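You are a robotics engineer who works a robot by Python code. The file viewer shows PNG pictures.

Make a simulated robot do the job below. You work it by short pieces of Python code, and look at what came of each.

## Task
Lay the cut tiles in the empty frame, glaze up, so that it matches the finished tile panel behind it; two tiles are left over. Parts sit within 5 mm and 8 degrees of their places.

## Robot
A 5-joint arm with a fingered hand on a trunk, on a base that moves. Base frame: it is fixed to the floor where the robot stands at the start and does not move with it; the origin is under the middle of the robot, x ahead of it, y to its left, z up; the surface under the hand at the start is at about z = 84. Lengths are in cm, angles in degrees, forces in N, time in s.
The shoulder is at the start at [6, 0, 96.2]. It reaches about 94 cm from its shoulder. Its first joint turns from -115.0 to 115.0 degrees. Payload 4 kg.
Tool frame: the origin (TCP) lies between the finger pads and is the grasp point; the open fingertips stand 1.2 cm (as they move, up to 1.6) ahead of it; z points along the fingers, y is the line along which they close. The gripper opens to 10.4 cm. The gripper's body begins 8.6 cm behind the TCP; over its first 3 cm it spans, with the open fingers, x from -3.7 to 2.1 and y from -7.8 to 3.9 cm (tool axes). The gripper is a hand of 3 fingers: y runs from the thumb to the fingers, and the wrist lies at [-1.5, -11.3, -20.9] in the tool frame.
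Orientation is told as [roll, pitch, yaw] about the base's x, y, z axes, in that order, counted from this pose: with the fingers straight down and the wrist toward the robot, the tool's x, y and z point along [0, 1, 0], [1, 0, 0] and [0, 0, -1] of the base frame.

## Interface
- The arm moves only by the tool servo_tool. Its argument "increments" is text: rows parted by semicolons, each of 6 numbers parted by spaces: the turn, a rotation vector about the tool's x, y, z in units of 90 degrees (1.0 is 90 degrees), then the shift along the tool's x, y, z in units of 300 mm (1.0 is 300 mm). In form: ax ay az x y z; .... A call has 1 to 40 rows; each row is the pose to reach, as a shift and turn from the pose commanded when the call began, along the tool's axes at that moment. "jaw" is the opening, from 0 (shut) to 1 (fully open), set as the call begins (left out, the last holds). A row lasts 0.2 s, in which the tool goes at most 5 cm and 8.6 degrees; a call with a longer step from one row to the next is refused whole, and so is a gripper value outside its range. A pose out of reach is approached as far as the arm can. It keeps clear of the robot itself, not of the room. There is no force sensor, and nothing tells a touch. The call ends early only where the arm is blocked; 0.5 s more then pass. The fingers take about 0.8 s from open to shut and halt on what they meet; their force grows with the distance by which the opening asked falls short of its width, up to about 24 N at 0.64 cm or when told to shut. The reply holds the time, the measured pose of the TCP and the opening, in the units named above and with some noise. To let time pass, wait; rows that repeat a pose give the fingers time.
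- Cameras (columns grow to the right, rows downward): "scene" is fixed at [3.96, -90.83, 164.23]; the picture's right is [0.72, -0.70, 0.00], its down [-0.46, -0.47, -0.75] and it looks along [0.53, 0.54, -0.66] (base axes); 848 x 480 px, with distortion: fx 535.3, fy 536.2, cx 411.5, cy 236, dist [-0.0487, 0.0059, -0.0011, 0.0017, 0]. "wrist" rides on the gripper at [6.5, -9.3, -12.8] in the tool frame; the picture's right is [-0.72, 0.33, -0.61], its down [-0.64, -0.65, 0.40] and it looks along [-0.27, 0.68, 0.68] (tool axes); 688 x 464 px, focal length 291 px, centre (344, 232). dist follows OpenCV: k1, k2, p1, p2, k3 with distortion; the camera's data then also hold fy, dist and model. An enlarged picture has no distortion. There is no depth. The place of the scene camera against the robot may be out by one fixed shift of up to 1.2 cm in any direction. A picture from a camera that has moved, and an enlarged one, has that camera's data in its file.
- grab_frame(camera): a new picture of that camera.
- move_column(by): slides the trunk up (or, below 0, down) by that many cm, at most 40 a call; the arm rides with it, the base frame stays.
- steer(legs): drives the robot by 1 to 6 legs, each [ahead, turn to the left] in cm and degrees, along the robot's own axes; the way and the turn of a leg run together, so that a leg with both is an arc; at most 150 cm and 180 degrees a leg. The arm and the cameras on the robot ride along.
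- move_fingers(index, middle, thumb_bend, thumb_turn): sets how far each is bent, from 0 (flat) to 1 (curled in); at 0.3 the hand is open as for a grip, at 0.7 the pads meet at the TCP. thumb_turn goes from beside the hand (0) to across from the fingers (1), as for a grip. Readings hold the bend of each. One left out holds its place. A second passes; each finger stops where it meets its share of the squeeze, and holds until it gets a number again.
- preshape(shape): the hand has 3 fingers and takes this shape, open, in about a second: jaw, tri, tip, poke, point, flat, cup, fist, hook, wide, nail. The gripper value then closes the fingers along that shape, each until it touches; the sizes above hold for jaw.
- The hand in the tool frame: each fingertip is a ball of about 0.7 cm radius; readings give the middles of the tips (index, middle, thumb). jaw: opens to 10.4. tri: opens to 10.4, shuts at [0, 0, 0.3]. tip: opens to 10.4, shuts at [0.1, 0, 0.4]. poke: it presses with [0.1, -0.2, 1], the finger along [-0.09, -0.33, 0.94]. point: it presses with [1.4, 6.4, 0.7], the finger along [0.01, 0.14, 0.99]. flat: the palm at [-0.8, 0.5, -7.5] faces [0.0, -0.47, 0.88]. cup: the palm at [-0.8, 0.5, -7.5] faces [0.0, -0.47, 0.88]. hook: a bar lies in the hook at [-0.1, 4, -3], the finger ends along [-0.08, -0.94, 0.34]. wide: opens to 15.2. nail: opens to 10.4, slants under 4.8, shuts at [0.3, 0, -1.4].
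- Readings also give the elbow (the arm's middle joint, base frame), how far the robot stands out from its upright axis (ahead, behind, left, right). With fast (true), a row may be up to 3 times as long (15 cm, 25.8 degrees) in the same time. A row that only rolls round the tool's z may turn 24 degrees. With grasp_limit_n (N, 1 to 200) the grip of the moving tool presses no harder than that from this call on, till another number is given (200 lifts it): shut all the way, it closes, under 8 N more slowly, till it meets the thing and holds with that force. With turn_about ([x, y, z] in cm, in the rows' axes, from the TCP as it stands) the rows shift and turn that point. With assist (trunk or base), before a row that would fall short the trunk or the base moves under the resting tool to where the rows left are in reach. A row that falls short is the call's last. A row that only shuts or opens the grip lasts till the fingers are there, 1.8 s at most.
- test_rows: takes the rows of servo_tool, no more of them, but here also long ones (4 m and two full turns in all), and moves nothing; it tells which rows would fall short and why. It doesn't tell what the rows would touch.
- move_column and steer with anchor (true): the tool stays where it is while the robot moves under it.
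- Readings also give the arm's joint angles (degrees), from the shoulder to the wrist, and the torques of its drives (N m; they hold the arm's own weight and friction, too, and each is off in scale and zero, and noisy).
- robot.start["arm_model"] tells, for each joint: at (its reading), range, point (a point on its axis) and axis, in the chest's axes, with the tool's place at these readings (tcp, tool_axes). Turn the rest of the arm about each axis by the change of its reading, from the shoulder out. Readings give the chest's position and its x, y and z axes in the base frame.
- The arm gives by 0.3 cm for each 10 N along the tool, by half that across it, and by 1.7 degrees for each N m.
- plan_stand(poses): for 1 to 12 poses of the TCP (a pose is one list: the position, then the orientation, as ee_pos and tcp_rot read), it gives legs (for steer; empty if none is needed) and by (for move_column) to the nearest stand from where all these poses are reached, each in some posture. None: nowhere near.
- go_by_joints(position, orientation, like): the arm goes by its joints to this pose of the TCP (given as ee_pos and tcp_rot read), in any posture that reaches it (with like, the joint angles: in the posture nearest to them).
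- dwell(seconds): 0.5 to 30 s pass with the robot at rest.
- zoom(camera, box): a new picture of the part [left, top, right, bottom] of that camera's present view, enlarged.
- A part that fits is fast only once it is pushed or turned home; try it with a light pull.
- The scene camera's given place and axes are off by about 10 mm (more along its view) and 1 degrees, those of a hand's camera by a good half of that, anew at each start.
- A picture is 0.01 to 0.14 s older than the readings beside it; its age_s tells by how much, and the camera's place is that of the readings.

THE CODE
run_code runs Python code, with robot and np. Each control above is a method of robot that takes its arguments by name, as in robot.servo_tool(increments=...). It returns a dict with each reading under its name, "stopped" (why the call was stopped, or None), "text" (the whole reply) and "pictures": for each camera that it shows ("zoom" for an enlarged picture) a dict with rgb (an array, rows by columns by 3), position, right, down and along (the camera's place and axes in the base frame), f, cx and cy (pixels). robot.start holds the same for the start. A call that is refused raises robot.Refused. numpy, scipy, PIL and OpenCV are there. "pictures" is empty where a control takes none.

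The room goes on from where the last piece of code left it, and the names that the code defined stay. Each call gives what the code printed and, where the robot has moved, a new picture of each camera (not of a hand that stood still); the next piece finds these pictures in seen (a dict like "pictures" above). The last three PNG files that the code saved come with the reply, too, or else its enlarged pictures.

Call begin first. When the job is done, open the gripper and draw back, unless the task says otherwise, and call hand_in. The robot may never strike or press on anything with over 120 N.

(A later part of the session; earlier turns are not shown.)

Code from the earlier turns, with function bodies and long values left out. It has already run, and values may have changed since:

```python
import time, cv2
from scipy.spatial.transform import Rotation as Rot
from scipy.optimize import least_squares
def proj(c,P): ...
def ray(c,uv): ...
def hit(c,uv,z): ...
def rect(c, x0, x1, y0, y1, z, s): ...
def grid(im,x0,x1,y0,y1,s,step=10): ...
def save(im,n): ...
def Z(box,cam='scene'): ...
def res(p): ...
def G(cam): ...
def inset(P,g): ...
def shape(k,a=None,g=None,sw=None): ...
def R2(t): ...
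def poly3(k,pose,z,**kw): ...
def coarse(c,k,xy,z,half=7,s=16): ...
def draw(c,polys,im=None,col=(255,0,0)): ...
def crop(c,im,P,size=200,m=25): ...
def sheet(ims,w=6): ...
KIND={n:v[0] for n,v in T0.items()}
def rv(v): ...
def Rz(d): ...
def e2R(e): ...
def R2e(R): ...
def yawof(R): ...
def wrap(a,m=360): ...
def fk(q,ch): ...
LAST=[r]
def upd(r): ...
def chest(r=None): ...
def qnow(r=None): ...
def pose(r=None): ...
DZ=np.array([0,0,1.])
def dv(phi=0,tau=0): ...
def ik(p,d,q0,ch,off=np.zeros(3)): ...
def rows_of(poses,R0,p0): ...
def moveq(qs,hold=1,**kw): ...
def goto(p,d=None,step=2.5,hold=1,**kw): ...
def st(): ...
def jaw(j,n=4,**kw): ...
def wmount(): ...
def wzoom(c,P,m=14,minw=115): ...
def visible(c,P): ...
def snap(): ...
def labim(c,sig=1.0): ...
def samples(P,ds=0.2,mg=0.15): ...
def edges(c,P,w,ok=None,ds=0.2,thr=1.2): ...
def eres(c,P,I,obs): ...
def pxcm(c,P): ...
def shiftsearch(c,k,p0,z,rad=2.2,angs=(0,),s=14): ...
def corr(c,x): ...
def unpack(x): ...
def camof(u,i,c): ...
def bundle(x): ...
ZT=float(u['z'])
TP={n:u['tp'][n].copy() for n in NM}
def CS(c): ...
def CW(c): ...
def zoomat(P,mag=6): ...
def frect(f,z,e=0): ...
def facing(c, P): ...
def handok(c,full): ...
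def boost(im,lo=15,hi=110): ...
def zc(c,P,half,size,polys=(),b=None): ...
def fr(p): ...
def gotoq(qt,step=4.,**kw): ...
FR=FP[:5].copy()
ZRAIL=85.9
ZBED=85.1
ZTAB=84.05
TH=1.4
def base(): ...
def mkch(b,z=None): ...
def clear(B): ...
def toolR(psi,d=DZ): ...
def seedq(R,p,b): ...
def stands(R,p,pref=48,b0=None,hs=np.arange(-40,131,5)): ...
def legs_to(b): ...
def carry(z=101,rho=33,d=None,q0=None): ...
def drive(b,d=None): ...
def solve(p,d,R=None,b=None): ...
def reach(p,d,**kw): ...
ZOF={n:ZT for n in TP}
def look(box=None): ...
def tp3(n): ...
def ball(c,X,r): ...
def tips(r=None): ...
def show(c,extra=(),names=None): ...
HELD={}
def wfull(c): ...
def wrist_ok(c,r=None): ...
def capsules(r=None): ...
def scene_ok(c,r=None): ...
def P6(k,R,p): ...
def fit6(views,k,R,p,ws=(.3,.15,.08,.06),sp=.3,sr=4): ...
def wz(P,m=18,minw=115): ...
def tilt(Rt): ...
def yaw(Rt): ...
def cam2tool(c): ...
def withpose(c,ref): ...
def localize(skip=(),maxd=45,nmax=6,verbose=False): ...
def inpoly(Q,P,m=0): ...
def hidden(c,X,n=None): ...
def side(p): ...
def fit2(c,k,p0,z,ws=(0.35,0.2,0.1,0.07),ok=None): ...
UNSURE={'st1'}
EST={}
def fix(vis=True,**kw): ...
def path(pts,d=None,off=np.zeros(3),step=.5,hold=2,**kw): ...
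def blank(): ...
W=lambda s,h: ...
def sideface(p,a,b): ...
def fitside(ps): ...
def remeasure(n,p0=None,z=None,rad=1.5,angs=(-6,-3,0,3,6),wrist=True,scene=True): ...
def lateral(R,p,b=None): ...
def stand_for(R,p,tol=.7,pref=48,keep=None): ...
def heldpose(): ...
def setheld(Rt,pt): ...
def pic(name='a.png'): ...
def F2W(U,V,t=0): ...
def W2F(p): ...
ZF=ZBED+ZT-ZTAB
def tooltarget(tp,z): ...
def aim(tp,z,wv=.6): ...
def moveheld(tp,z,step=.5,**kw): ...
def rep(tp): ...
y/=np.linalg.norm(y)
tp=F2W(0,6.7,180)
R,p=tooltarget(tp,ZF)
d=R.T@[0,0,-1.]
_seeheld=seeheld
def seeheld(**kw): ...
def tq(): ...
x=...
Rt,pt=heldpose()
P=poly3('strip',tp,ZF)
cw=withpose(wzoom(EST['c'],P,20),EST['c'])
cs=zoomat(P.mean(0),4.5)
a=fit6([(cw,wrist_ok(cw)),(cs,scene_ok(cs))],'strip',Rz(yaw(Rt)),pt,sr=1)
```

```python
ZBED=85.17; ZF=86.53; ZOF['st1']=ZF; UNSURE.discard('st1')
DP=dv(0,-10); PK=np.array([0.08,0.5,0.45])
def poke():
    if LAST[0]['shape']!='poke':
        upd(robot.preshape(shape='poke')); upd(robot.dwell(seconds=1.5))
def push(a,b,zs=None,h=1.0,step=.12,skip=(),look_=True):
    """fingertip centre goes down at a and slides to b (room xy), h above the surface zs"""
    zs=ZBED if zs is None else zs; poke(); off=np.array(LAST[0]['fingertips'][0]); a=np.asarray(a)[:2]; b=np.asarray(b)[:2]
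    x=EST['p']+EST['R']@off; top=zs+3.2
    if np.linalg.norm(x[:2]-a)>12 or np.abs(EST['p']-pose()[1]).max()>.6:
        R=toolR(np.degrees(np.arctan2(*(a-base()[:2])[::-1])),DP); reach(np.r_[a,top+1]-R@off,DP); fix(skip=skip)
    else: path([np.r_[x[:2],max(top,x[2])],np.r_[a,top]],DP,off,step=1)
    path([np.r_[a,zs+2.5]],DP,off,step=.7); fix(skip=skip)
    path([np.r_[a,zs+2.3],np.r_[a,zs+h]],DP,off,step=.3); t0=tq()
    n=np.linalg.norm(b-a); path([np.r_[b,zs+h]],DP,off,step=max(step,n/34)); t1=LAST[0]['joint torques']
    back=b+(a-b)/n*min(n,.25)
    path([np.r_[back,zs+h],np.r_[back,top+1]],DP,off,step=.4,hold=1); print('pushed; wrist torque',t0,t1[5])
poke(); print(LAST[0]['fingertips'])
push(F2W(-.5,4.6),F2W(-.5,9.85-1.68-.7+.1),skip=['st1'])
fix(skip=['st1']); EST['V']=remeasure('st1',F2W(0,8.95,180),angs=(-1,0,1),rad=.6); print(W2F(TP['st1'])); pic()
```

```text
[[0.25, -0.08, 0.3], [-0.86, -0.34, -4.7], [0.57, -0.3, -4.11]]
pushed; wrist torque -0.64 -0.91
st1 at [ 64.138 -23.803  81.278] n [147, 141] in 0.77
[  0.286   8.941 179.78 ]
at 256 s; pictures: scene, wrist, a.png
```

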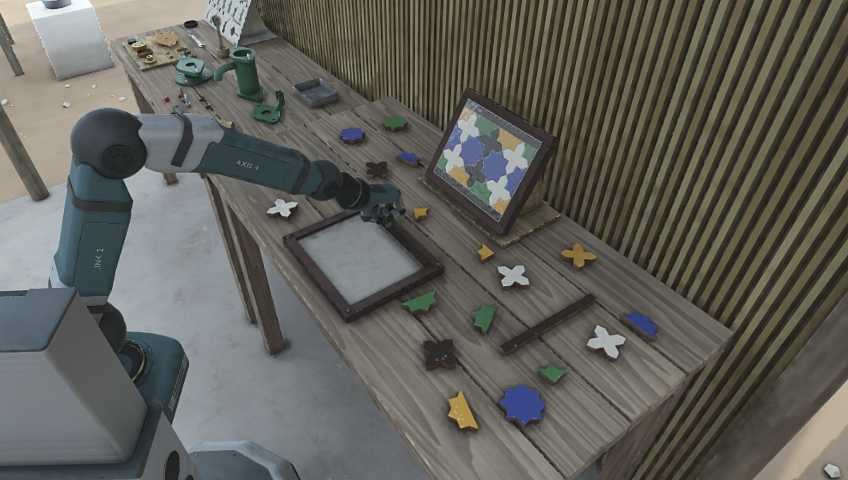

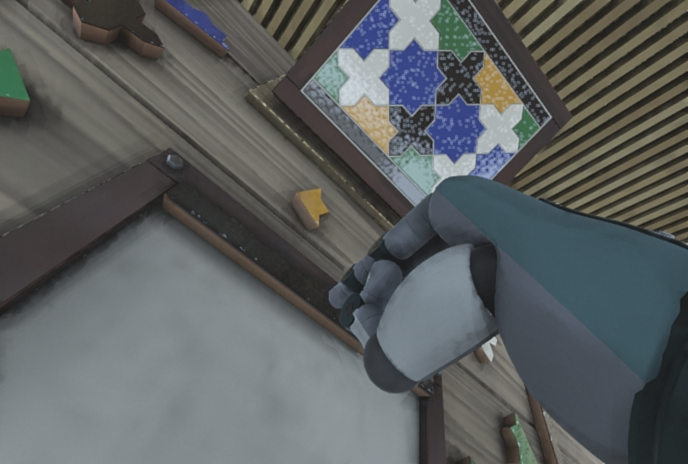

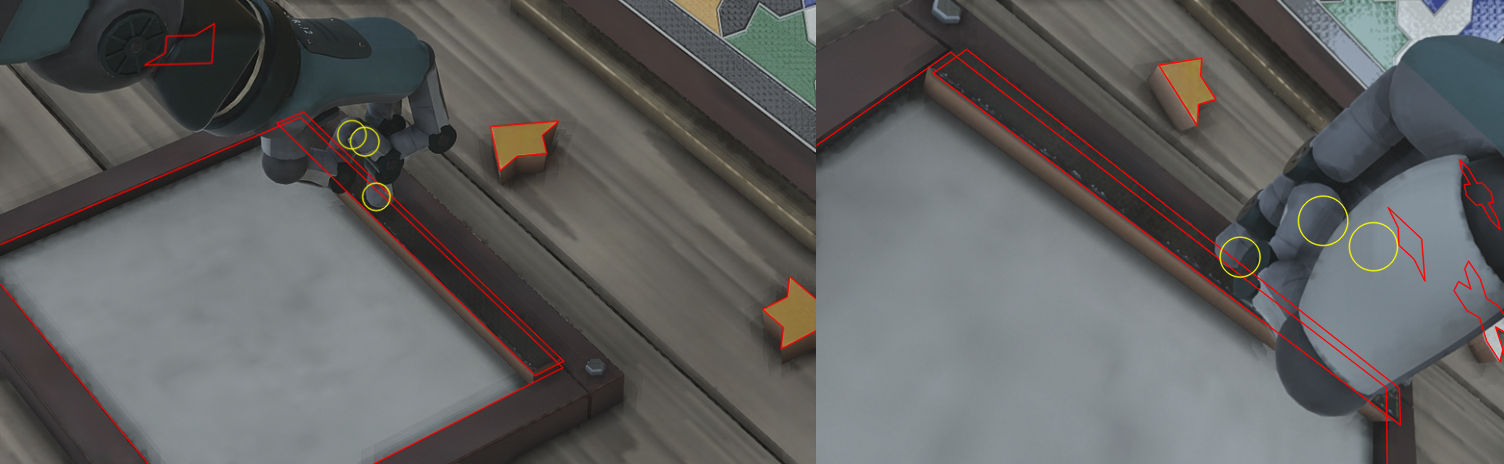

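```python
TP['st1']=F2W(0.05,8.94,179.8)
OFFB=np.array([0,0,.35])
def pdist(P,x): return -cv2.pointPolygonTest(np.ascontiguousarray(P[:,:2],np.float32),(float(x[0]),float(x[1])),True)
def fingerroom(R,p,gap,sh,skip):
    y=gap/2+.7; B=[(0,-y-.3,.3)]+([(0,y+.3,.4)] if sh=='tip' else [(.6,y+.3,.4),(-1.1,y+.3,.4)]); out=[]
    for b in B:
        x=p+R@b; dd=sorted((pdist(tp3(m),x),m) for m in TP if m not in skip)[0]
        fo=pdist(frect(FR,0,2.2),x); fi=-pdist(frect(FR,0),x)
        out.append('%s %.1f rail %.1f'%(dd[1],dd[0],max(fo,fi)))
    return out
def surf(n): return ZOF[n]-(ZT-ZTAB)
def grasp_pose(n,c,alpha,phi,h,tau=0):
    th=TP[n][2]; R=toolR(th+alpha,dv(phi,tau)); return R,np.r_[TP[n][:2]+R2(th)@np.asarray(c,float),surf(n)+h]-R@OFFB
def hand(sh,j):
    if LAST[0]['shape']!=sh: upd(robot.preshape(shape=sh))
    jaw(j,n=6)
def up(dz,step=1): path([EST['p']+[0,0,dz]],step=step)
def pick(n,c,alpha,sh,width,phi=0,h=1.0,force=8,tol=1.0,room=1.6,pref=48,stop=False):
    R,p=grasp_pose(n,c,alpha,phi,h); d=dv(phi); print('room',fingerroom(R,p,width+room,sh,[n]))
    if pose()[1][2]<90: goto(pose()[1]+[0,0,4])
    stand_for(R,p,tol=tol,pref=pref); hand(sh,(width+room)/10.4)
    reach(p+[0,0,3],d); fix()
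    R,p=grasp_pose(n,c,alpha,phi,h); path([p+[0,0,1.7]],d); fix(); path([p+[0,0,1.2],p],d,step=.3); fix(); e=EST['p']-p
    if np.abs(e).max()>.09: path([p],d); fix(); e=EST['p']-p
    print('at grasp: err',e.round(2),'yaw err %.1f'%wrap(yawof(EST['R'])-yawof(R)),'tq',tq(),EST['names'])
    HELD.clear(); HELD['n']=n; HELD['w']=width; setheld(Rz(TP[n][2]),np.r_[TP[n][:2],ZOF[n]])
    r=jaw(0,n=3,grasp_limit_n=force); print('gap',r['finger_gap'],r['fingertips'])
    if not stop: up(2.5,.5)
    return seeheld()
pick('hy2',(0,1.95),-90,'jaw',3.9,h=1.05); upd(robot.dwell(seconds=5)); seeheld(scene=True); pic()
```

```text
room ['ck2 10.4 rail 26.8', 'sb2 3.6 rail 28.4', 'sb2 3.5 rail 30.0']
base [-19.7 -41.4  49.2] rho 52.3 yaw err 0.14 q0 75
at grasp: err [-0.05 -0.02 -0.02] yaw err 0.3 tq -0.68 ['ck2', 'hy2', 'hg2', 'qg2', 'st2', 'cw4']
gap 3.21 [[0.62, 2.2, 0.43], [-1.11, 2.32, 0.36], [0.05, -2.6, 0.32]]
held hy2 p [ 44.038 -63.667  87.864] yaw 67.71 tilt 2.09 moved [-0.09  0.   -0.01  1.22 -1.67  3.27] n [41] in 0.98 6
held hy2 p [ 43.978 -63.621  87.916] yaw 67.22 tilt 1.69 moved [-0.06  0.06  0.1   0.27  0.92 -0.48] n [41, 32] in 0.93 6
at 279 s; pictures: scene, wrist, a.png
```

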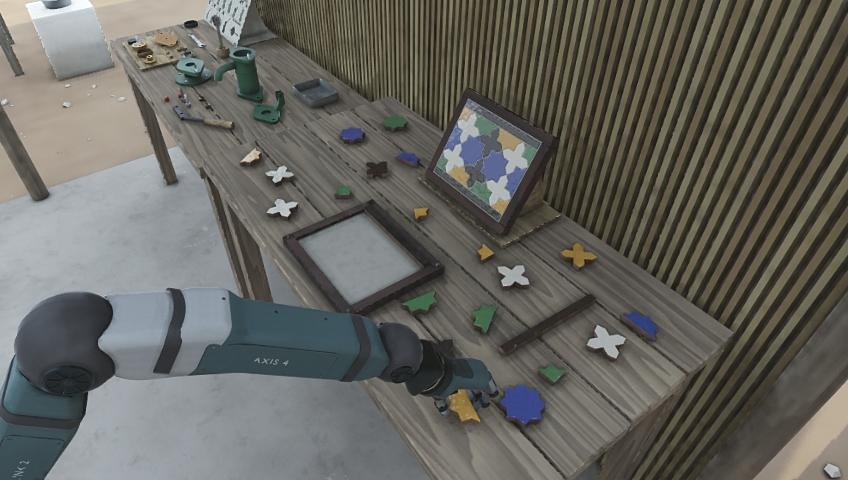

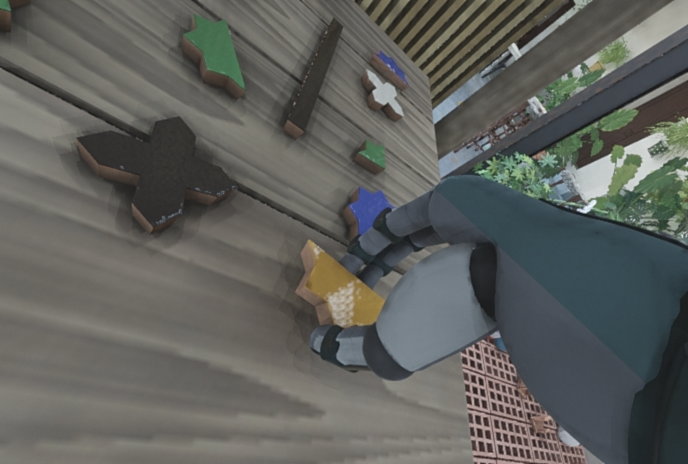

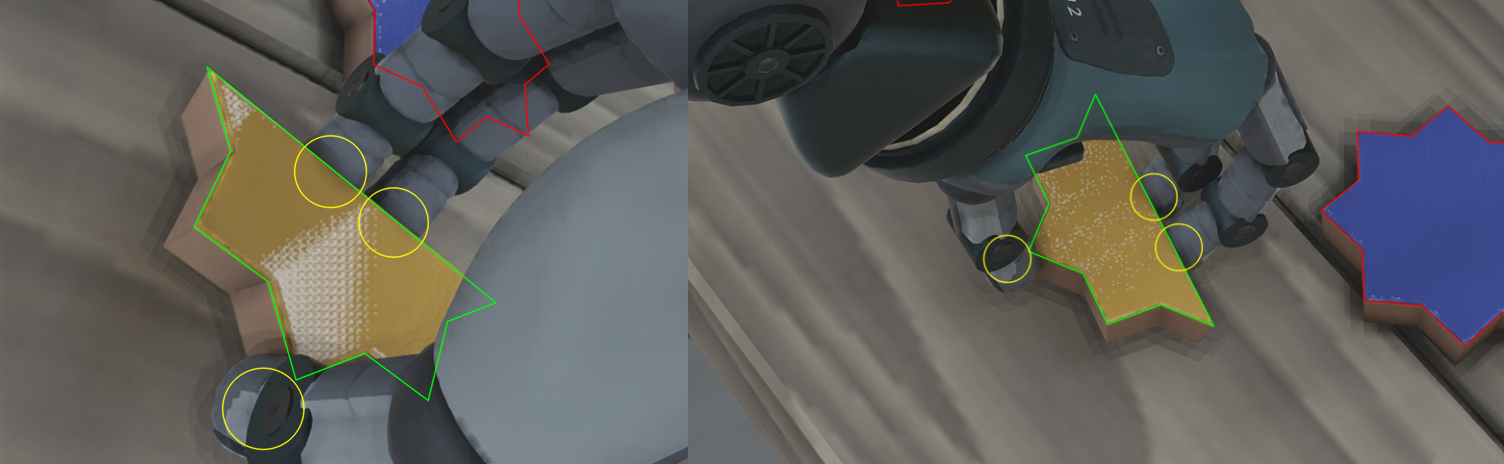

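```python
SLOT={}
def release_z(tp,margin=.07):
    """lowest height of the held tile's top at which the fingertips stay above what lies under them"""
    R,p=tooltarget(tp,0); n=HELD['n']; inside=pdist(frect(FR,0),tp)<0; z=(ZF if inside else ZT)+.04
    ft=np.array(LAST[0]['fingertips']); ft=ft if LAST[0]['shape']!='tip' else ft[[0,2]]
    for b in ft:
        b=np.r_[b[:2],.36]; x=p+R@b; x2=p+R@(b+[0,np.sign(b[1])*.8,0]); low=x[2]-.79
        top=max([ZOF[m]+.05 for m in TP if m!=n and min(pdist(tp3(m),x),pdist(tp3(m),x2))<.95]+[0])
        if min(abs(pdist(frect(FR,0,1.1),x)),abs(pdist(frect(FR,0,1.1),x2)))<2.0: top=max(top,ZRAIL)
        z=max(z,top+margin-low)
    return z
def place(tp,tol=.5,pref=48,go=True,scene=True,drop=True,acc=.075):
    n=HELD['n']; k=KIND[n]; tp=np.array(tp,float); zr=release_z(tp); R,p=tooltarget(tp,zr); d=R.T@[0,0,-1.]
    if go:
        if EST['p'][2]<93: up(94-EST['p'][2],1.2)
        stand_for(R,p,tol=tol,keep=d,pref=pref); reach(p+[0,0,2.5],d); seeheld(scene=scene); rep(tp)
    zr=release_z(tp); z0=ZF if pdist(frect(FR,0),tp)<0 else ZT; print('release at',round(zr,2),'drop',round(zr-z0,2))
    zh=max(zr,z0+TH)+.35
    moveheld(tp,zh); seeheld(scene=scene,ws=(.25,.12,.07)); e=rep(tp)
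    for i in range(2):
        if e<.13: break
        moveheld(tp,zh); seeheld(scene=scene,ws=(.2,.1,.07)); e=rep(tp)
    zr=release_z(tp); moveheld(tp,zr,step=.2); seeheld(scene=scene,ws=(.2,.1,.07)); e=rep(tp)
    for i in range(3):
        Rt,pt=heldpose(); ee=P6(k,Rt,pt)-poly3(k,tp,zr)
        if np.abs(ee.mean(0)).max()<acc: break
        moveheld(tp,zr,step=.2); seeheld(scene=scene,ws=(.2,.1,.07)); e=rep(tp)
    print('tq',tq()); pic('b.png')
    if drop: letgo()
def letgo(extra=1.0):
    n=HELD['n']; Rt,pt=heldpose(); g=LAST[0]['finger_gap']; jaw((g+.5+extra)/10.4,n=4)
    HELD.clear(); UNSURE.add(n); TP[n]=np.r_[pt[:2],yaw(Rt)]; ZOF[n]=ZF if pdist(frect(FR,0),pt)<0 else ZT
    up(3.5,.7); check(n)
def check(n,rad=.7):
    fix(skip=[n]); V=remeasure(n,rad=rad); EST['V']=V
    a=fit6([(V[0],scene_ok(V[0])),(V[1],wrist_ok(V[1]))],KIND[n],Rz(TP[n][2]),np.r_[TP[n][:2],ZOF[n]],ws=(.15,.08))
    print('  free fit: dz %.2f tilt %.1f'%(P6(KIND[n],*a[:2])[:,2].mean()-ZOF[n],tilt(a[0])),a[3],'| in frame',W2F(TP[n]).round(2)); pic()
place(F2W(4,7.97,180))
```

```text
base [ -0.5 -19.3  49.2] rho 47.5 yaw err -0.07 q0 63
held hy2 p [ 62.786 -27.741  90.385] yaw 79.80 tilt 4.25 moved [ 0.2  -0.18 -0.08  0.84 -4.31 -1.83] n [15, 26] in 0.41 4
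   off: xy [ 0.17 -0.35] yaw -1.70 max 0.50 dz range 0.37 z 90.25
release at 87.95 drop 1.42
held hy2 p [ 62.849 -27.34   87.997] yaw 82.11 tilt 1.11 moved [ 0.17 -0.03 -0.2  -1.33 -0.76  0.71] n [6, 32] in 0.37 4
   off: xy [ 0.22 -0.03] yaw 0.61 max 0.26 dz range 0.10 z 87.96
held hy2 p [ 62.664 -27.302  88.313] yaw 84.01 tilt 1.32 moved [ 0.02 -0.11 -0.1  -0.23 -1.07  2.51] n [6, 41] in 0.51 4
   off: xy [ 0.03 -0.05] yaw 2.52 max 0.20 dz range 0.10 z 88.27
held hy2 p [ 62.534 -27.372  88.269] yaw 81.78 tilt 2.54 moved [-0.08 -0.04 -0.12 -3.18 -1.52 -0.27] n [5, 43] in 0.65 4
   off: xy [-0.09 -0.05] yaw 0.29 max 0.12 dz range 0.29 z 88.21
held hy2 p [ 62.551 -27.43   87.502] yaw 81.69 tilt 3.45 moved [-0.06 -0.06 -0.01 -1.33  2.28  0.68] n [12, 43] in 0.55 4
   off: xy [-0.08 -0.1 ] yaw 0.19 max 0.14 dz range 0.42 z 87.57
held hy2 p [ 62.637 -27.297  87.485] yaw 81.62 tilt 5.12 moved [-0.   -0.03 -0.1  -1.54  2.65  0.73] n [15, 46] in 0.61 4
   off: xy [0.01 0.03] yaw 0.13 max 0.05 dz range 0.63 z 87.57
tq -0.58
hy2 at [ 61.992 -27.659  76.147] n [61, 40] in 0.52
  free fit: dz -0.01 tilt 2.5 n [68, 42] in 0.37 | in frame [  4.42   7.39 174.65]
at 296 s; pictures: scene, wrist, b.png, a.png
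```

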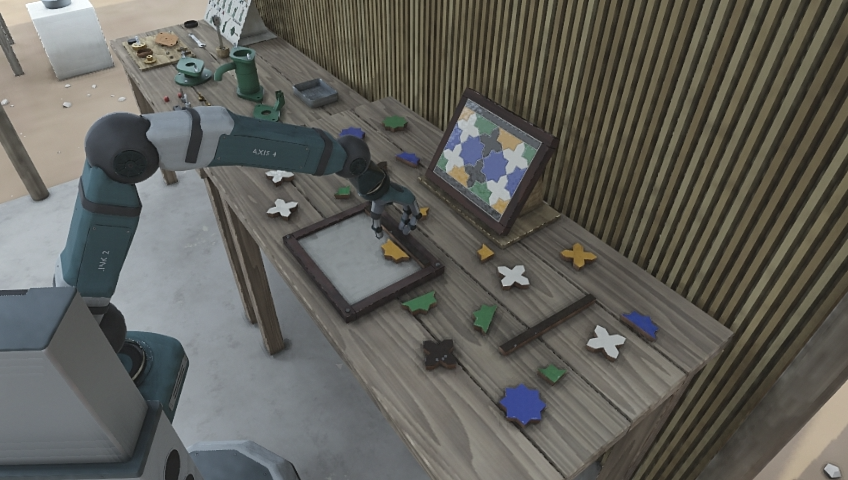

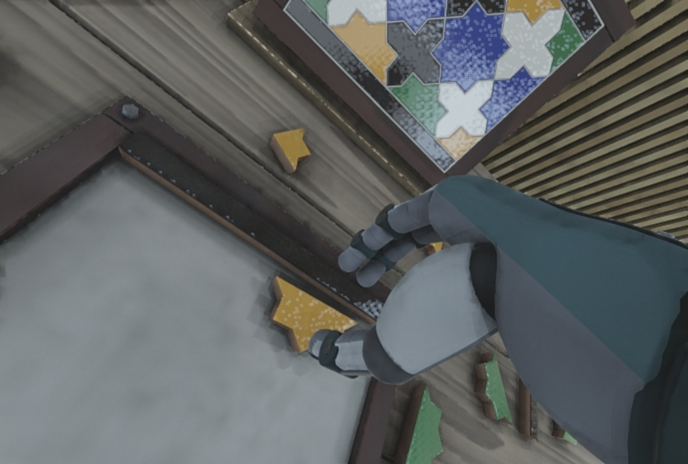

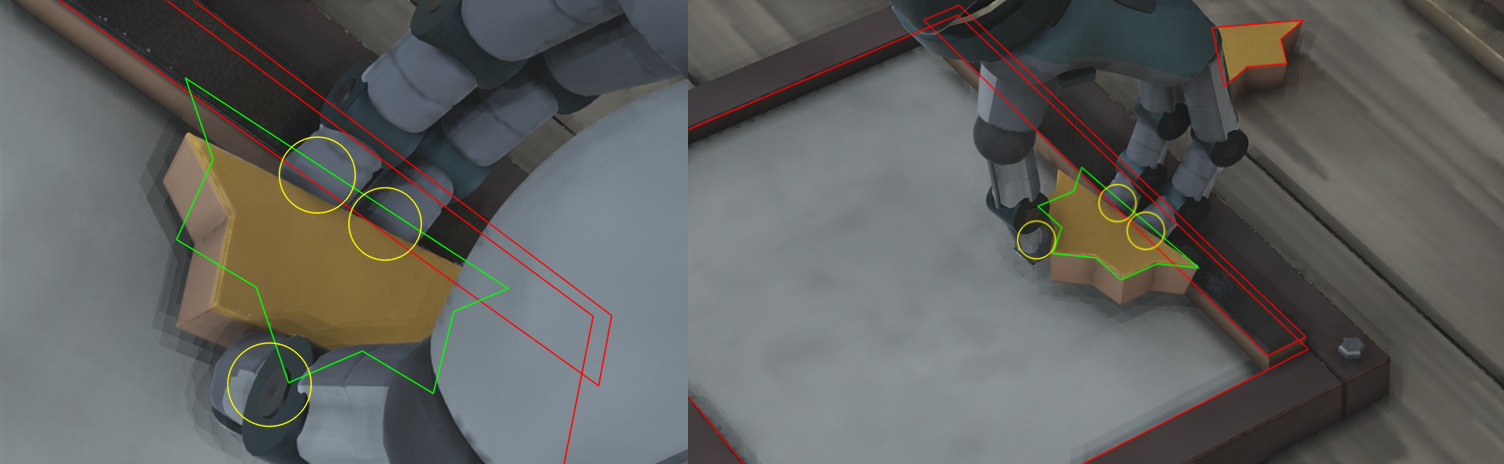

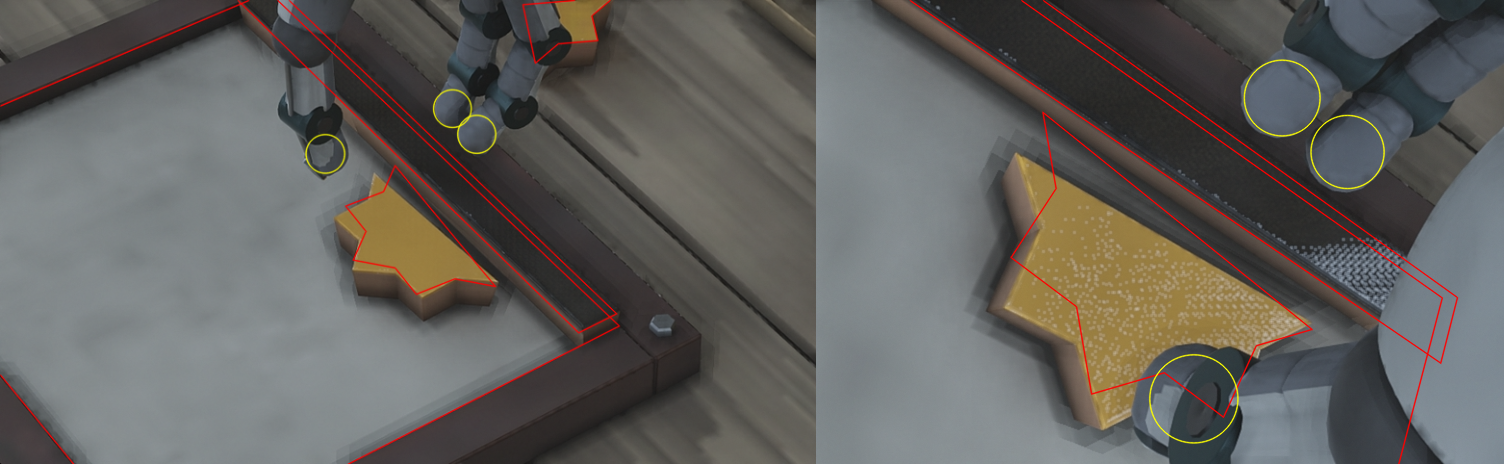

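```python
V=remeasure('hy2',F2W(4.2,6.9,192),rad=1.2,angs=np.arange(-15,16,3.)); print(W2F(TP['hy2']))
def tpt(tp,x): return np.asarray(tp[:2])+R2(tp[2])@np.asarray(x,float)
def notch(b,r=.72): return (3.007+r/.924)*R2(b)[:,0]
def nudge(n,x,tp,over=.08,back=.45,via=None,h=1.0,indir=None):
    """fingertip sits at x (tile axes) and carries that point to where it is in the pose tp"""
    a=tpt(TP[n],x); b=tpt(tp,x); u=(b-a)/np.linalg.norm(b-a)
    w=u if indir is None else R2(TP[n][2]+indir)[:,0]
    s=a-w*back; print('start room',[(m,round(pdist(tp3(m),s),2)) for m in TP if pdist(tp3(m),s)<1.6],'rail %.2f'%-pdist(frect(FR,0),s),'dir',wrap(np.degrees(np.arctan2(u[1],u[0]))-FR[2]).round(0),'len %.2f'%np.linalg.norm(b-a))
    pushp([s,a,b+u*over],zs=surf(n),h=h,skip=[n]); TP[n]=np.array(tp,float); check(n)
def pushp(pts,zs=None,h=1.0,step=.12,skip=()):
    zs=ZBED if zs is None else zs; a=np.asarray(pts[0])[:2]; top=zs+3.2
    if pose()[1][2]<zs+3.3: up(2)
    poke(); off=np.array(LAST[0]['fingertips'][0]); x=EST['p']+EST['R']@off
    if np.linalg.norm(x[:2]-a)>12 or np.abs(EST['p']-pose()[1]).max()>.6:
        R=toolR(np.degrees(np.arctan2(*(a-base()[:2])[::-1])),DP); reach(np.r_[a,top+1]-R@off,DP); fix(skip=skip)
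    else: path([np.r_[x[:2],max(top,x[2])],np.r_[a,top]],DP,off,step=1)
    path([np.r_[a,zs+2.6]],DP,off,step=.7); fix(skip=skip); off=np.array(LAST[0]['fingertips'][0])
    path([np.r_[a,zs+2.3],np.r_[a,zs+h]],DP,off,step=.3); t0=tq()
    if t0>-.35: print('fingertip met something on the way down',t0); up(3); return
    L=sum(np.linalg.norm(np.asarray(pts[i+1])[:2]-np.asarray(pts[i])[:2]) for i in range(len(pts)-1))
    path([np.r_[p[:2],zs+h] for p in pts[1:]],DP,off,step=max(step,L/32)); t1=LAST[0]['joint torques']
    b=np.asarray(pts[-1])[:2]; v=np.asarray(pts[-2])[:2]-b; back=b+v/np.linalg.norm(v)*.25
    path([np.r_[back,zs+h],np.r_[back,top+1.5]],DP,off,step=.4,hold=1); print('pushed; wrist torque',t0,t1[5])
nudge('hy2',notch(67.5),F2W(4,8.03,180),indir=247.5)
```

```text
hy2 at [ 61.685 -27.484  84.522] n [113, 31] in 0.82
[   4.289    7.06  -176.975]
start room [('hy2', 1.14)] rail 6.78 dir 115.0 len 1.15
pushed; wrist torque -0.76 -0.77
hy2 at [ 62.973 -27.664  81.541] n [113, 56] in 0.92
  free fit: dz 0.00 tilt 0.1 n [113, 61] in 0.86 | in frame [   4.28    8.36 -179.96]
at 310 s; pictures: scene, wrist, a.png
```

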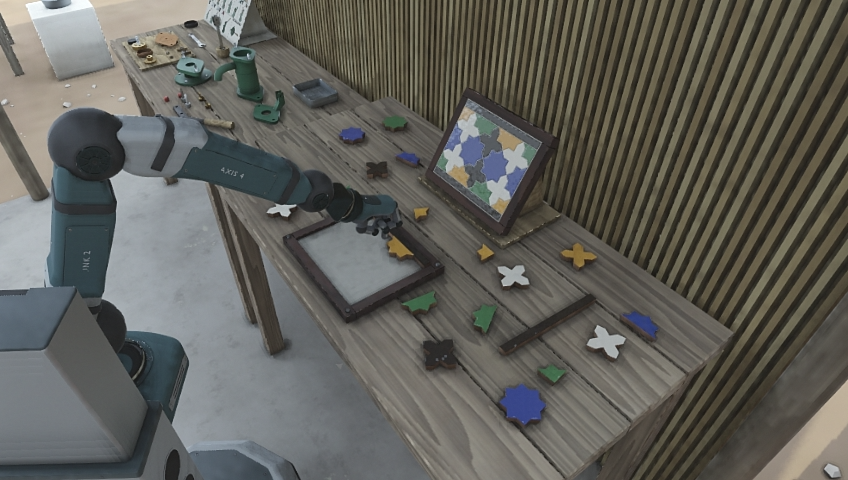

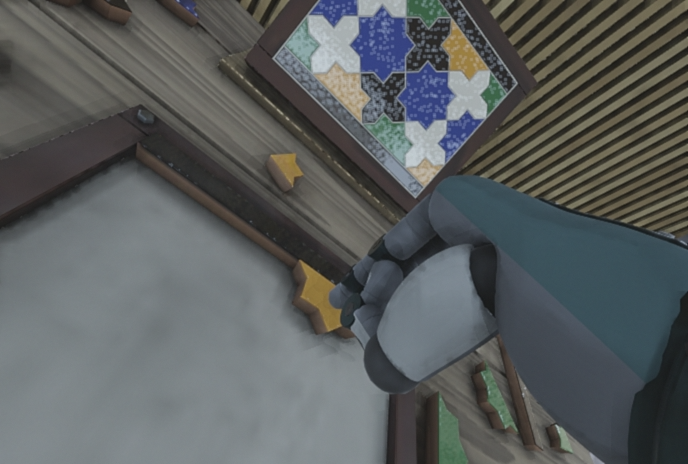

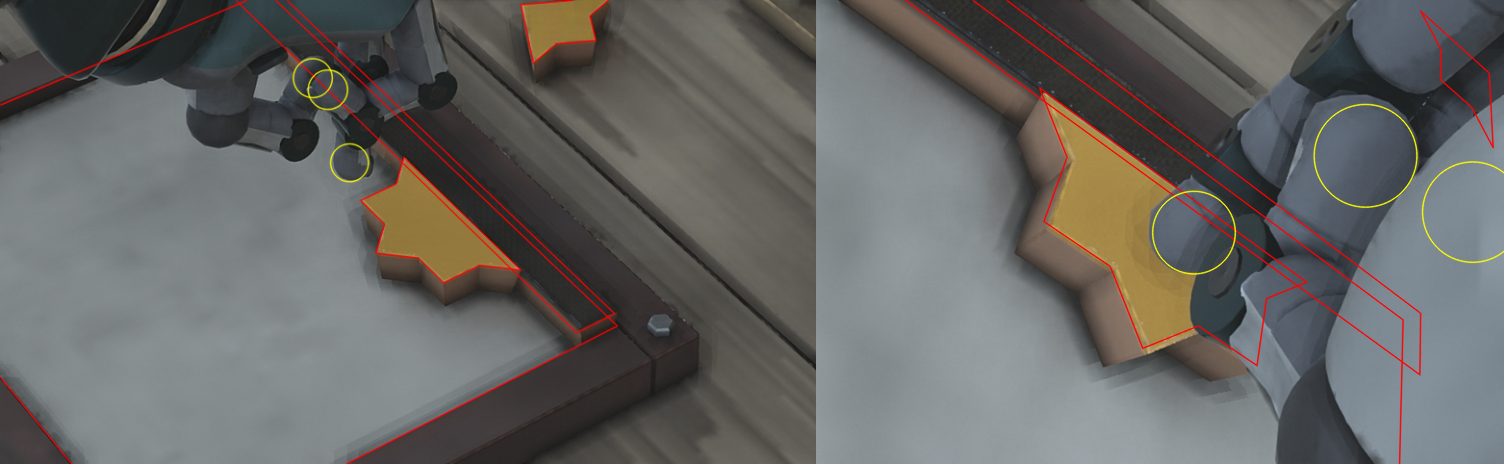

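```python
FR[3:5]=24.25,19.85
_loc=localize
def localize(skip=(),**kw): return _loc(skip=list(skip)+['st1','st2'],**kw)
fix(skip=['hy2']); remeasure('st1',F2W(0.05,9.12,180),rad=0); print(W2F(TP['st1'])); TP['st1']=F2W(.05,*W2F(TP['st1'])[1:])
check('hy2',rad=0)
cur=W2F(TP['hy2'])
nudge('hy2',(-2.78-.7,1.75),F2W(4.07,cur[1],180),over=0,indir=0)
```

```text
st1 at [ 64.359 -23.529  81.874] n [118, 140] in 0.59
[  -0.019    9.12  -179.624]
hy2 at [ 62.964 -27.682  81.442] n [113, 69] in 0.82
  free fit: dz 0.06 tilt 0.6 n [113, 68] in 0.92 | in frame [  4.3    8.35 179.94]
start room [('hy2', 1.15)] rail 3.32 dir 179.0 len 0.22
pushed; wrist torque -0.65 -0.71
hy2 at [ 62.997 -27.509  81.481] n [56, 113] in 0.87
  free fit: dz 0.07 tilt 0.6 n [53, 113] in 0.93 | in frame [  4.12   8.36 179.98]
at 319 s; pictures: scene, wrist, a.png
```

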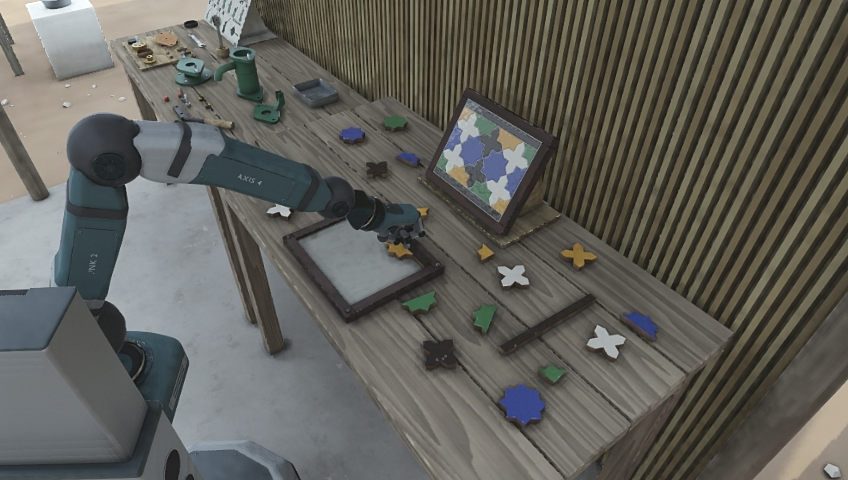

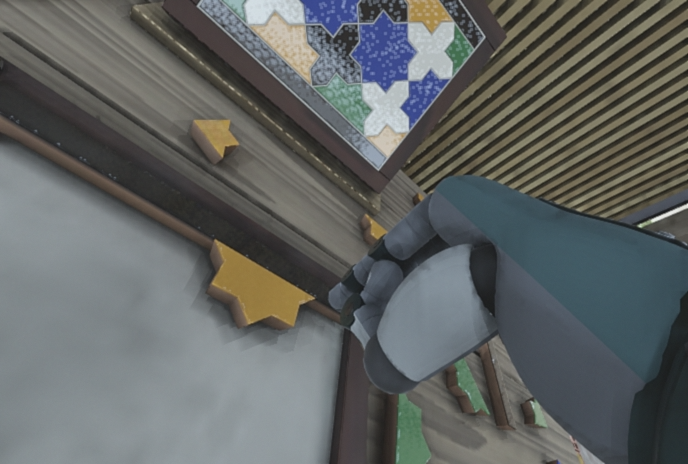

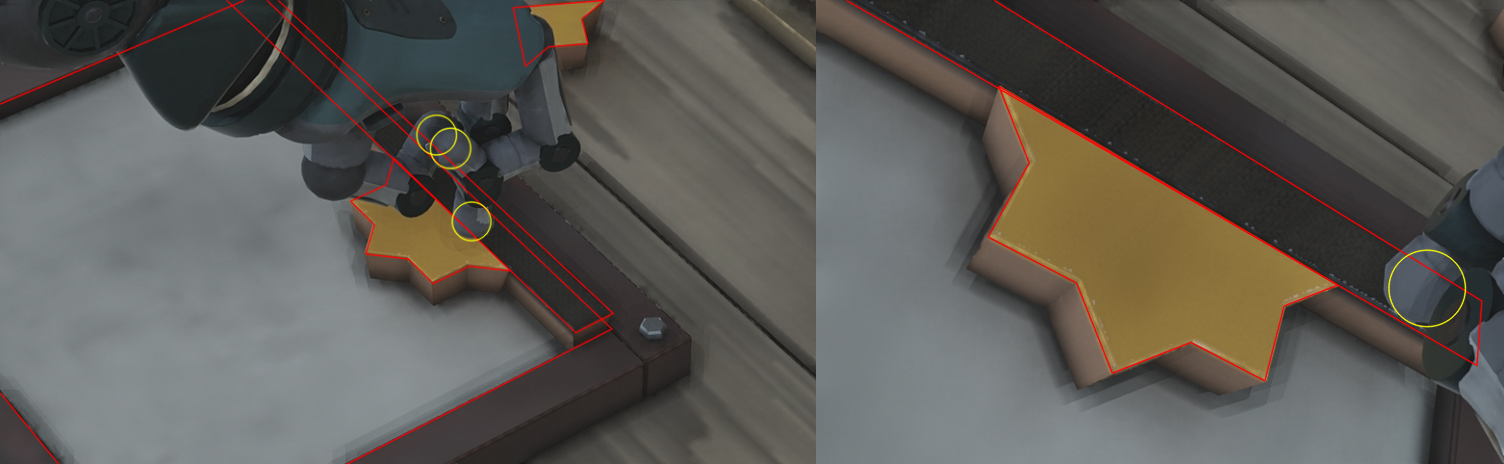

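```python
ZF=86.57; ZBED=85.2
for m in ('st1','hy2'): ZOF[m]=ZF
check('hy2',rad=0)
class Lost(Exception): pass
def seeheld(ws=(.4,.2,.1,.07),scene=False,need=.62,**kw):
    fix(); k=KIND[HELD['n']]; Rt,pt=heldpose(); P=P6(k,Rt,pt)
    c=withpose(wzoom(EST['c'],P,22),EST['c']); V=[(c,wrist_ok(c))]
    if scene: cs=zoomat(P.mean(0),6 if k!='strip' else 4.5); V.append((cs,scene_ok(cs)))
    I,Tt=samples(P,.15 if k!='strip' else .2); X=P[I]+(np.roll(P,-1,0)-P)[I]*Tt[:,None]; nexp=sum(v[1](X).sum() for v in V)
    def score(a): return sum(eval(a[3][2:a[3].index(']')+1]))*float(a[3].split()[-1])/max(nexp,1)
    if k=='strip': kw.setdefault('sr',1)
    a=fit6(V,k,Rt,pt,ws=ws,**kw)
    if score(a)<need:
        cen=np.r_[shape(k).mean(0),0]
        for v in [(0,0,0),(0,0,6),(0,0,-6),(0,8,0),(0,-8,0),(8,0,0),(-8,0,0)]:
            Rn=rv(np.radians(v))@Rt; b=fit6(V,k,Rn,pt+(Rt-Rn)@cen,ws=(.6,.35,.2,.1,.07),**kw)
            if score(b)>score(a): a=b
    R1,p1,x,info=a; EST['V']=[v[0] for v in V]; EST['score']=score(a)
    if k=='strip': x_=R1[:,0]; y=np.cross(DZ,x_); y/=np.linalg.norm(y); R1=np.array([x_,y,np.cross(x_,y)]).T
    print('held %s tilt %.1f'%(HELD['n'],tilt(R1)),'moved',(p1-pt).round(2),np.degrees(Rot.from_matrix(R1@Rt.T).as_rotvec()).round(1),info,'sc %.2f'%score(a),'lm',len(EST['names']))
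    if score(a)<need-.17: pic(); raise Lost('poor fit')
    setheld(R1,p1); return R1,p1
pick('qg1',(1.52,1.42),-90,'tip',2.72,h=1.03); upd(robot.dwell(seconds=5)); seeheld(scene=True); pic()
```

```text
hy2 at [ 62.965 -27.492  81.43 ] n [55, 113] in 0.98
  free fit: dz 0.03 tilt 0.7 n [53, 113] in 0.90 | in frame [  4.11   8.33 179.93]
room ['cw2 9.0 rail 9.1', 'ck1 7.2 rail 5.7']
drove [[0.0, 32.3], [59.4, 0.0], [0.0, -41.5]] err [-0.273 -0.2    0.12 ]
base [ 7.9 39.2 40.1] rho 59.1 yaw err 0.32 q0 81
at grasp: err [-0.03  0.03  0.05] yaw err 0.3 tq -0.57 ['qg1', 'ck1', 'hb1']
gap 2.27 [[0.01, 1.63, 0.38], [-0.88, -0.25, -5.5], [0.04, -1.98, 0.34]]
held qg1 tilt 0.5 moved [-0.05 -0.04  0.01] [ 0.5  0.2 -0.5] n [36] in 1.00 sc 1.00 lm 2
held qg1 tilt 0.5 moved [-0.01  0.06  0.07] [-0.  -0.4  0.3] n [35, 23] in 0.97 sc 0.95 lm 2
at 348 s; pictures: scene, wrist, a.png
```

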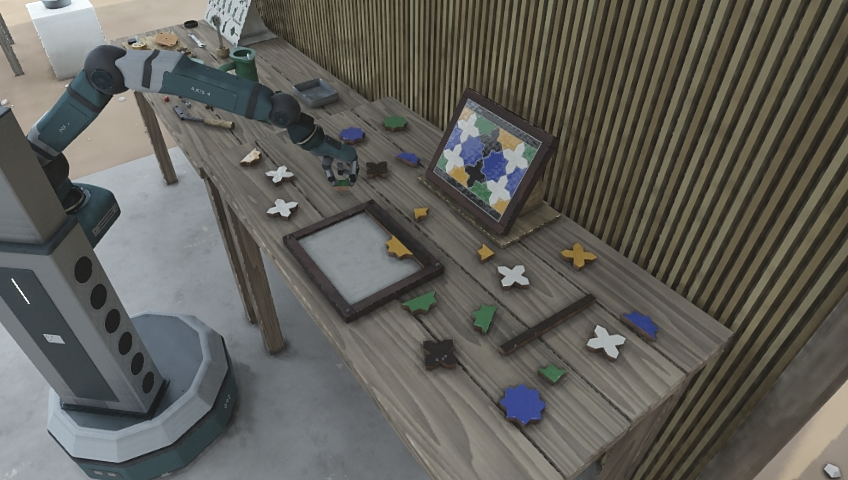

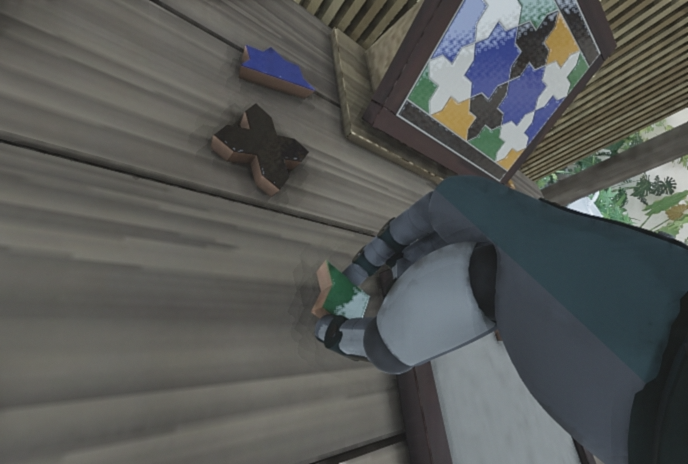

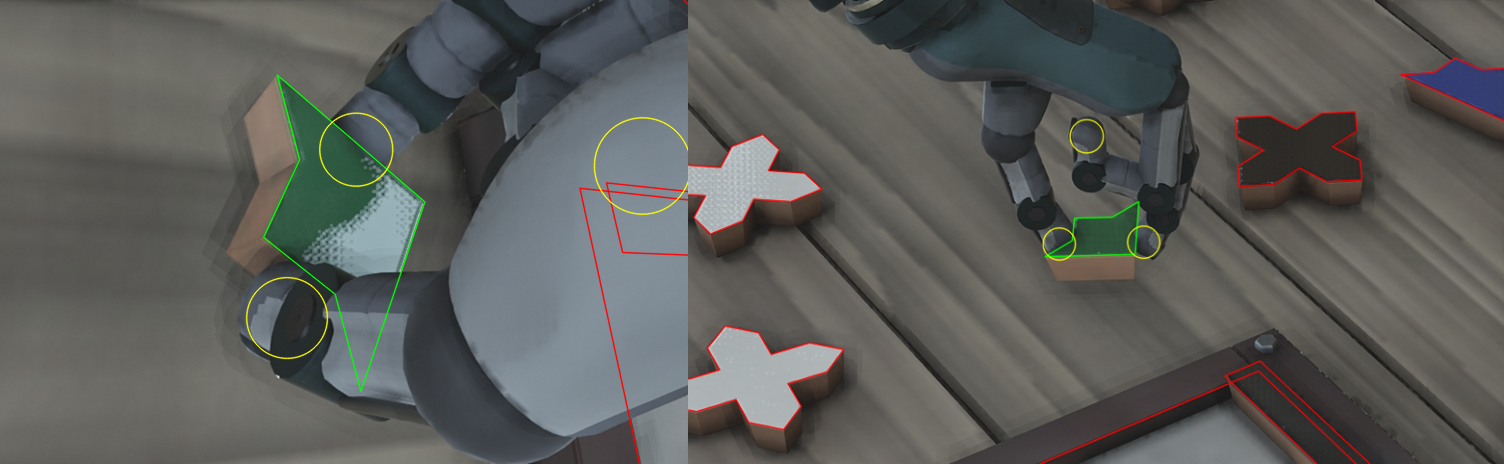

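```python
place(F2W(12.05,8.2,180))
```

```text
drove [[0.0, 41.4], [-70.6, 0.0], [0.0, -31.6]] err [ 0.191 -0.425  0.995]
base [ -2.2 -31.1  51. ] rho 47.8 yaw err 0.40 q0 60
held qg1 tilt 1.2 moved [0.06 0.   0.  ] [0.9 0.9 1.1] n [33, 29] in 0.98 sc 0.95 lm 4
   off: xy [ 0.11 -0.19] yaw 1.39 max 0.29 dz range 0.08 z 90.38
release at 87.88 drop 1.31
held qg1 tilt 0.8 moved [ 0.01 -0.02 -0.  ] [-0.4 -0.5 -0. ] n [32, 26] in 0.95 sc 0.97 lm 4
   off: xy [-0.13 -0.01] yaw 1.03 max 0.16 dz range 0.08 z 88.40
held qg1 tilt 1.1 moved [-0.    0.    0.01] [-0.1  0.2 -0.1] n [32, 23] in 0.98 sc 0.96 lm 4
   off: xy [0.01 0.01] yaw 0.44 max 0.03 dz range 0.07 z 88.43
held qg1 tilt 1.0 moved [-0.02  0.01  0.01] [ 0.1 -0.4 -0.2] n [33, 24] in 1.00 sc 1.00 lm 4
   off: xy [0.02 0.  ] yaw 0.58 max 0.04 dz range 0.08 z 87.94
tq -0.34
qg1 at [ 61.603 -34.736  90.162] n [78, 62] in 0.84
  free fit: dz 0.05 tilt 0.5 n [78, 62] in 1.00 | in frame [  11.47    8.05 -171.34]
at 370 s; pictures: scene, wrist, b.png, a.png
```

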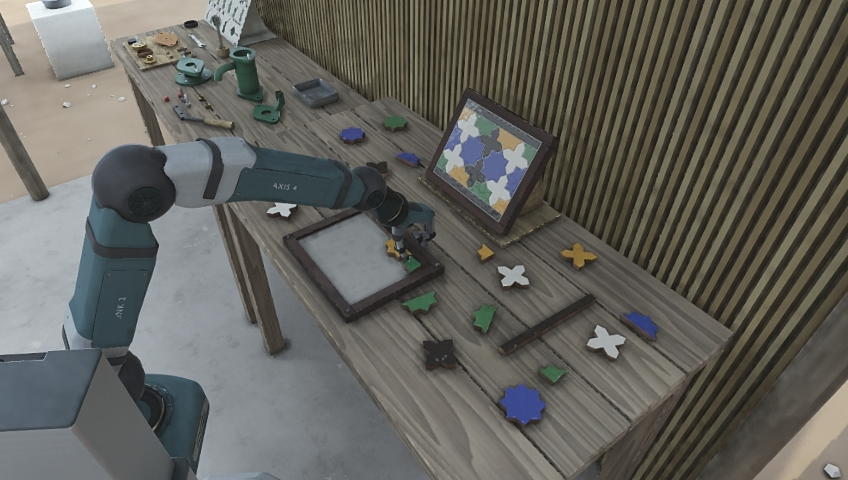

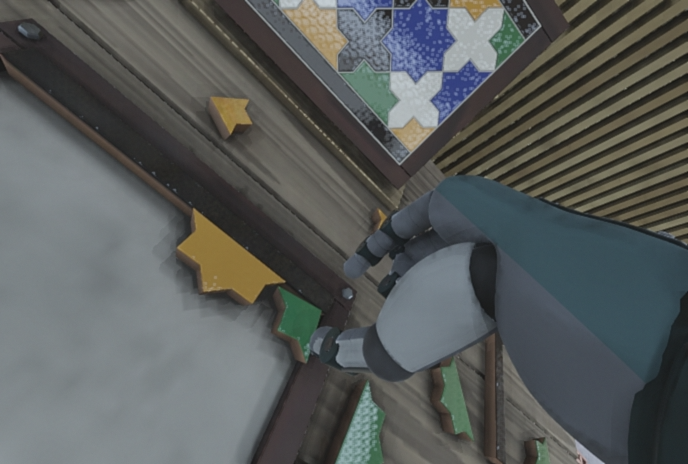

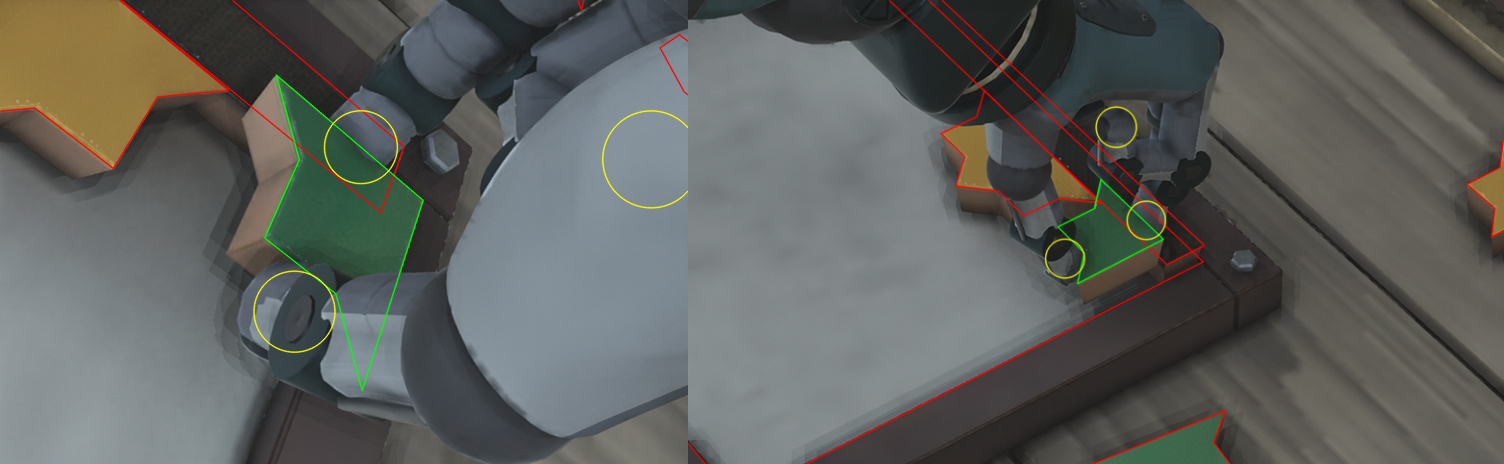

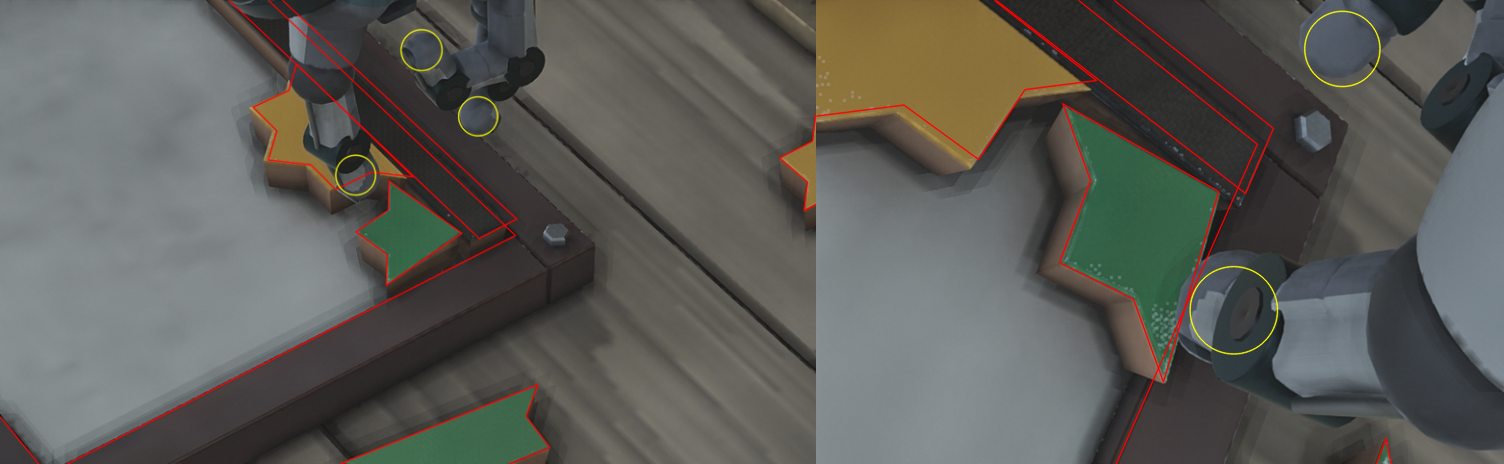

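```python
remeasure('hy2',rad=0); print(W2F(TP['hy2']))
nudge('qg1',(2.78+.7,1.65),F2W(12.15,8.1,180),over=.03,indir=180)
cur=W2F(TP['qg1'])
nudge('qg1',(1.65,2.78+.9),F2W(12.15,8.28,180),over=.03,indir=270)
```

```text
hy2 at [ 62.776 -27.463  80.769] n [35, 113] in 1.00
[  4.106   8.135 179.271]
start room [('qg1', 1.15), ('hy2', 0.98)] rail 4.10 dir 55.0 len 0.68
pushed; wrist torque -0.77 -0.76
qg1 at [ 61.504 -35.343  80.755] n [78, 63] in 0.71
  free fit: dz 0.06 tilt 0.3 n [78, 66] in 1.00 | in frame [ 12.09   8.04 179.26]
start room [('qg1', 1.31)] rail 1.74 dir 63.0 len 0.24
pushed; wrist torque -0.76 -0.9
qg1 at [ 61.785 -35.4    81.557] n [78, 62] in 0.77
  free fit: dz 0.06 tilt 0.3 n [78, 63] in 1.00 | in frame [  12.1     8.33 -179.94]
at 391 s; pictures: scene, wrist, a.png
```

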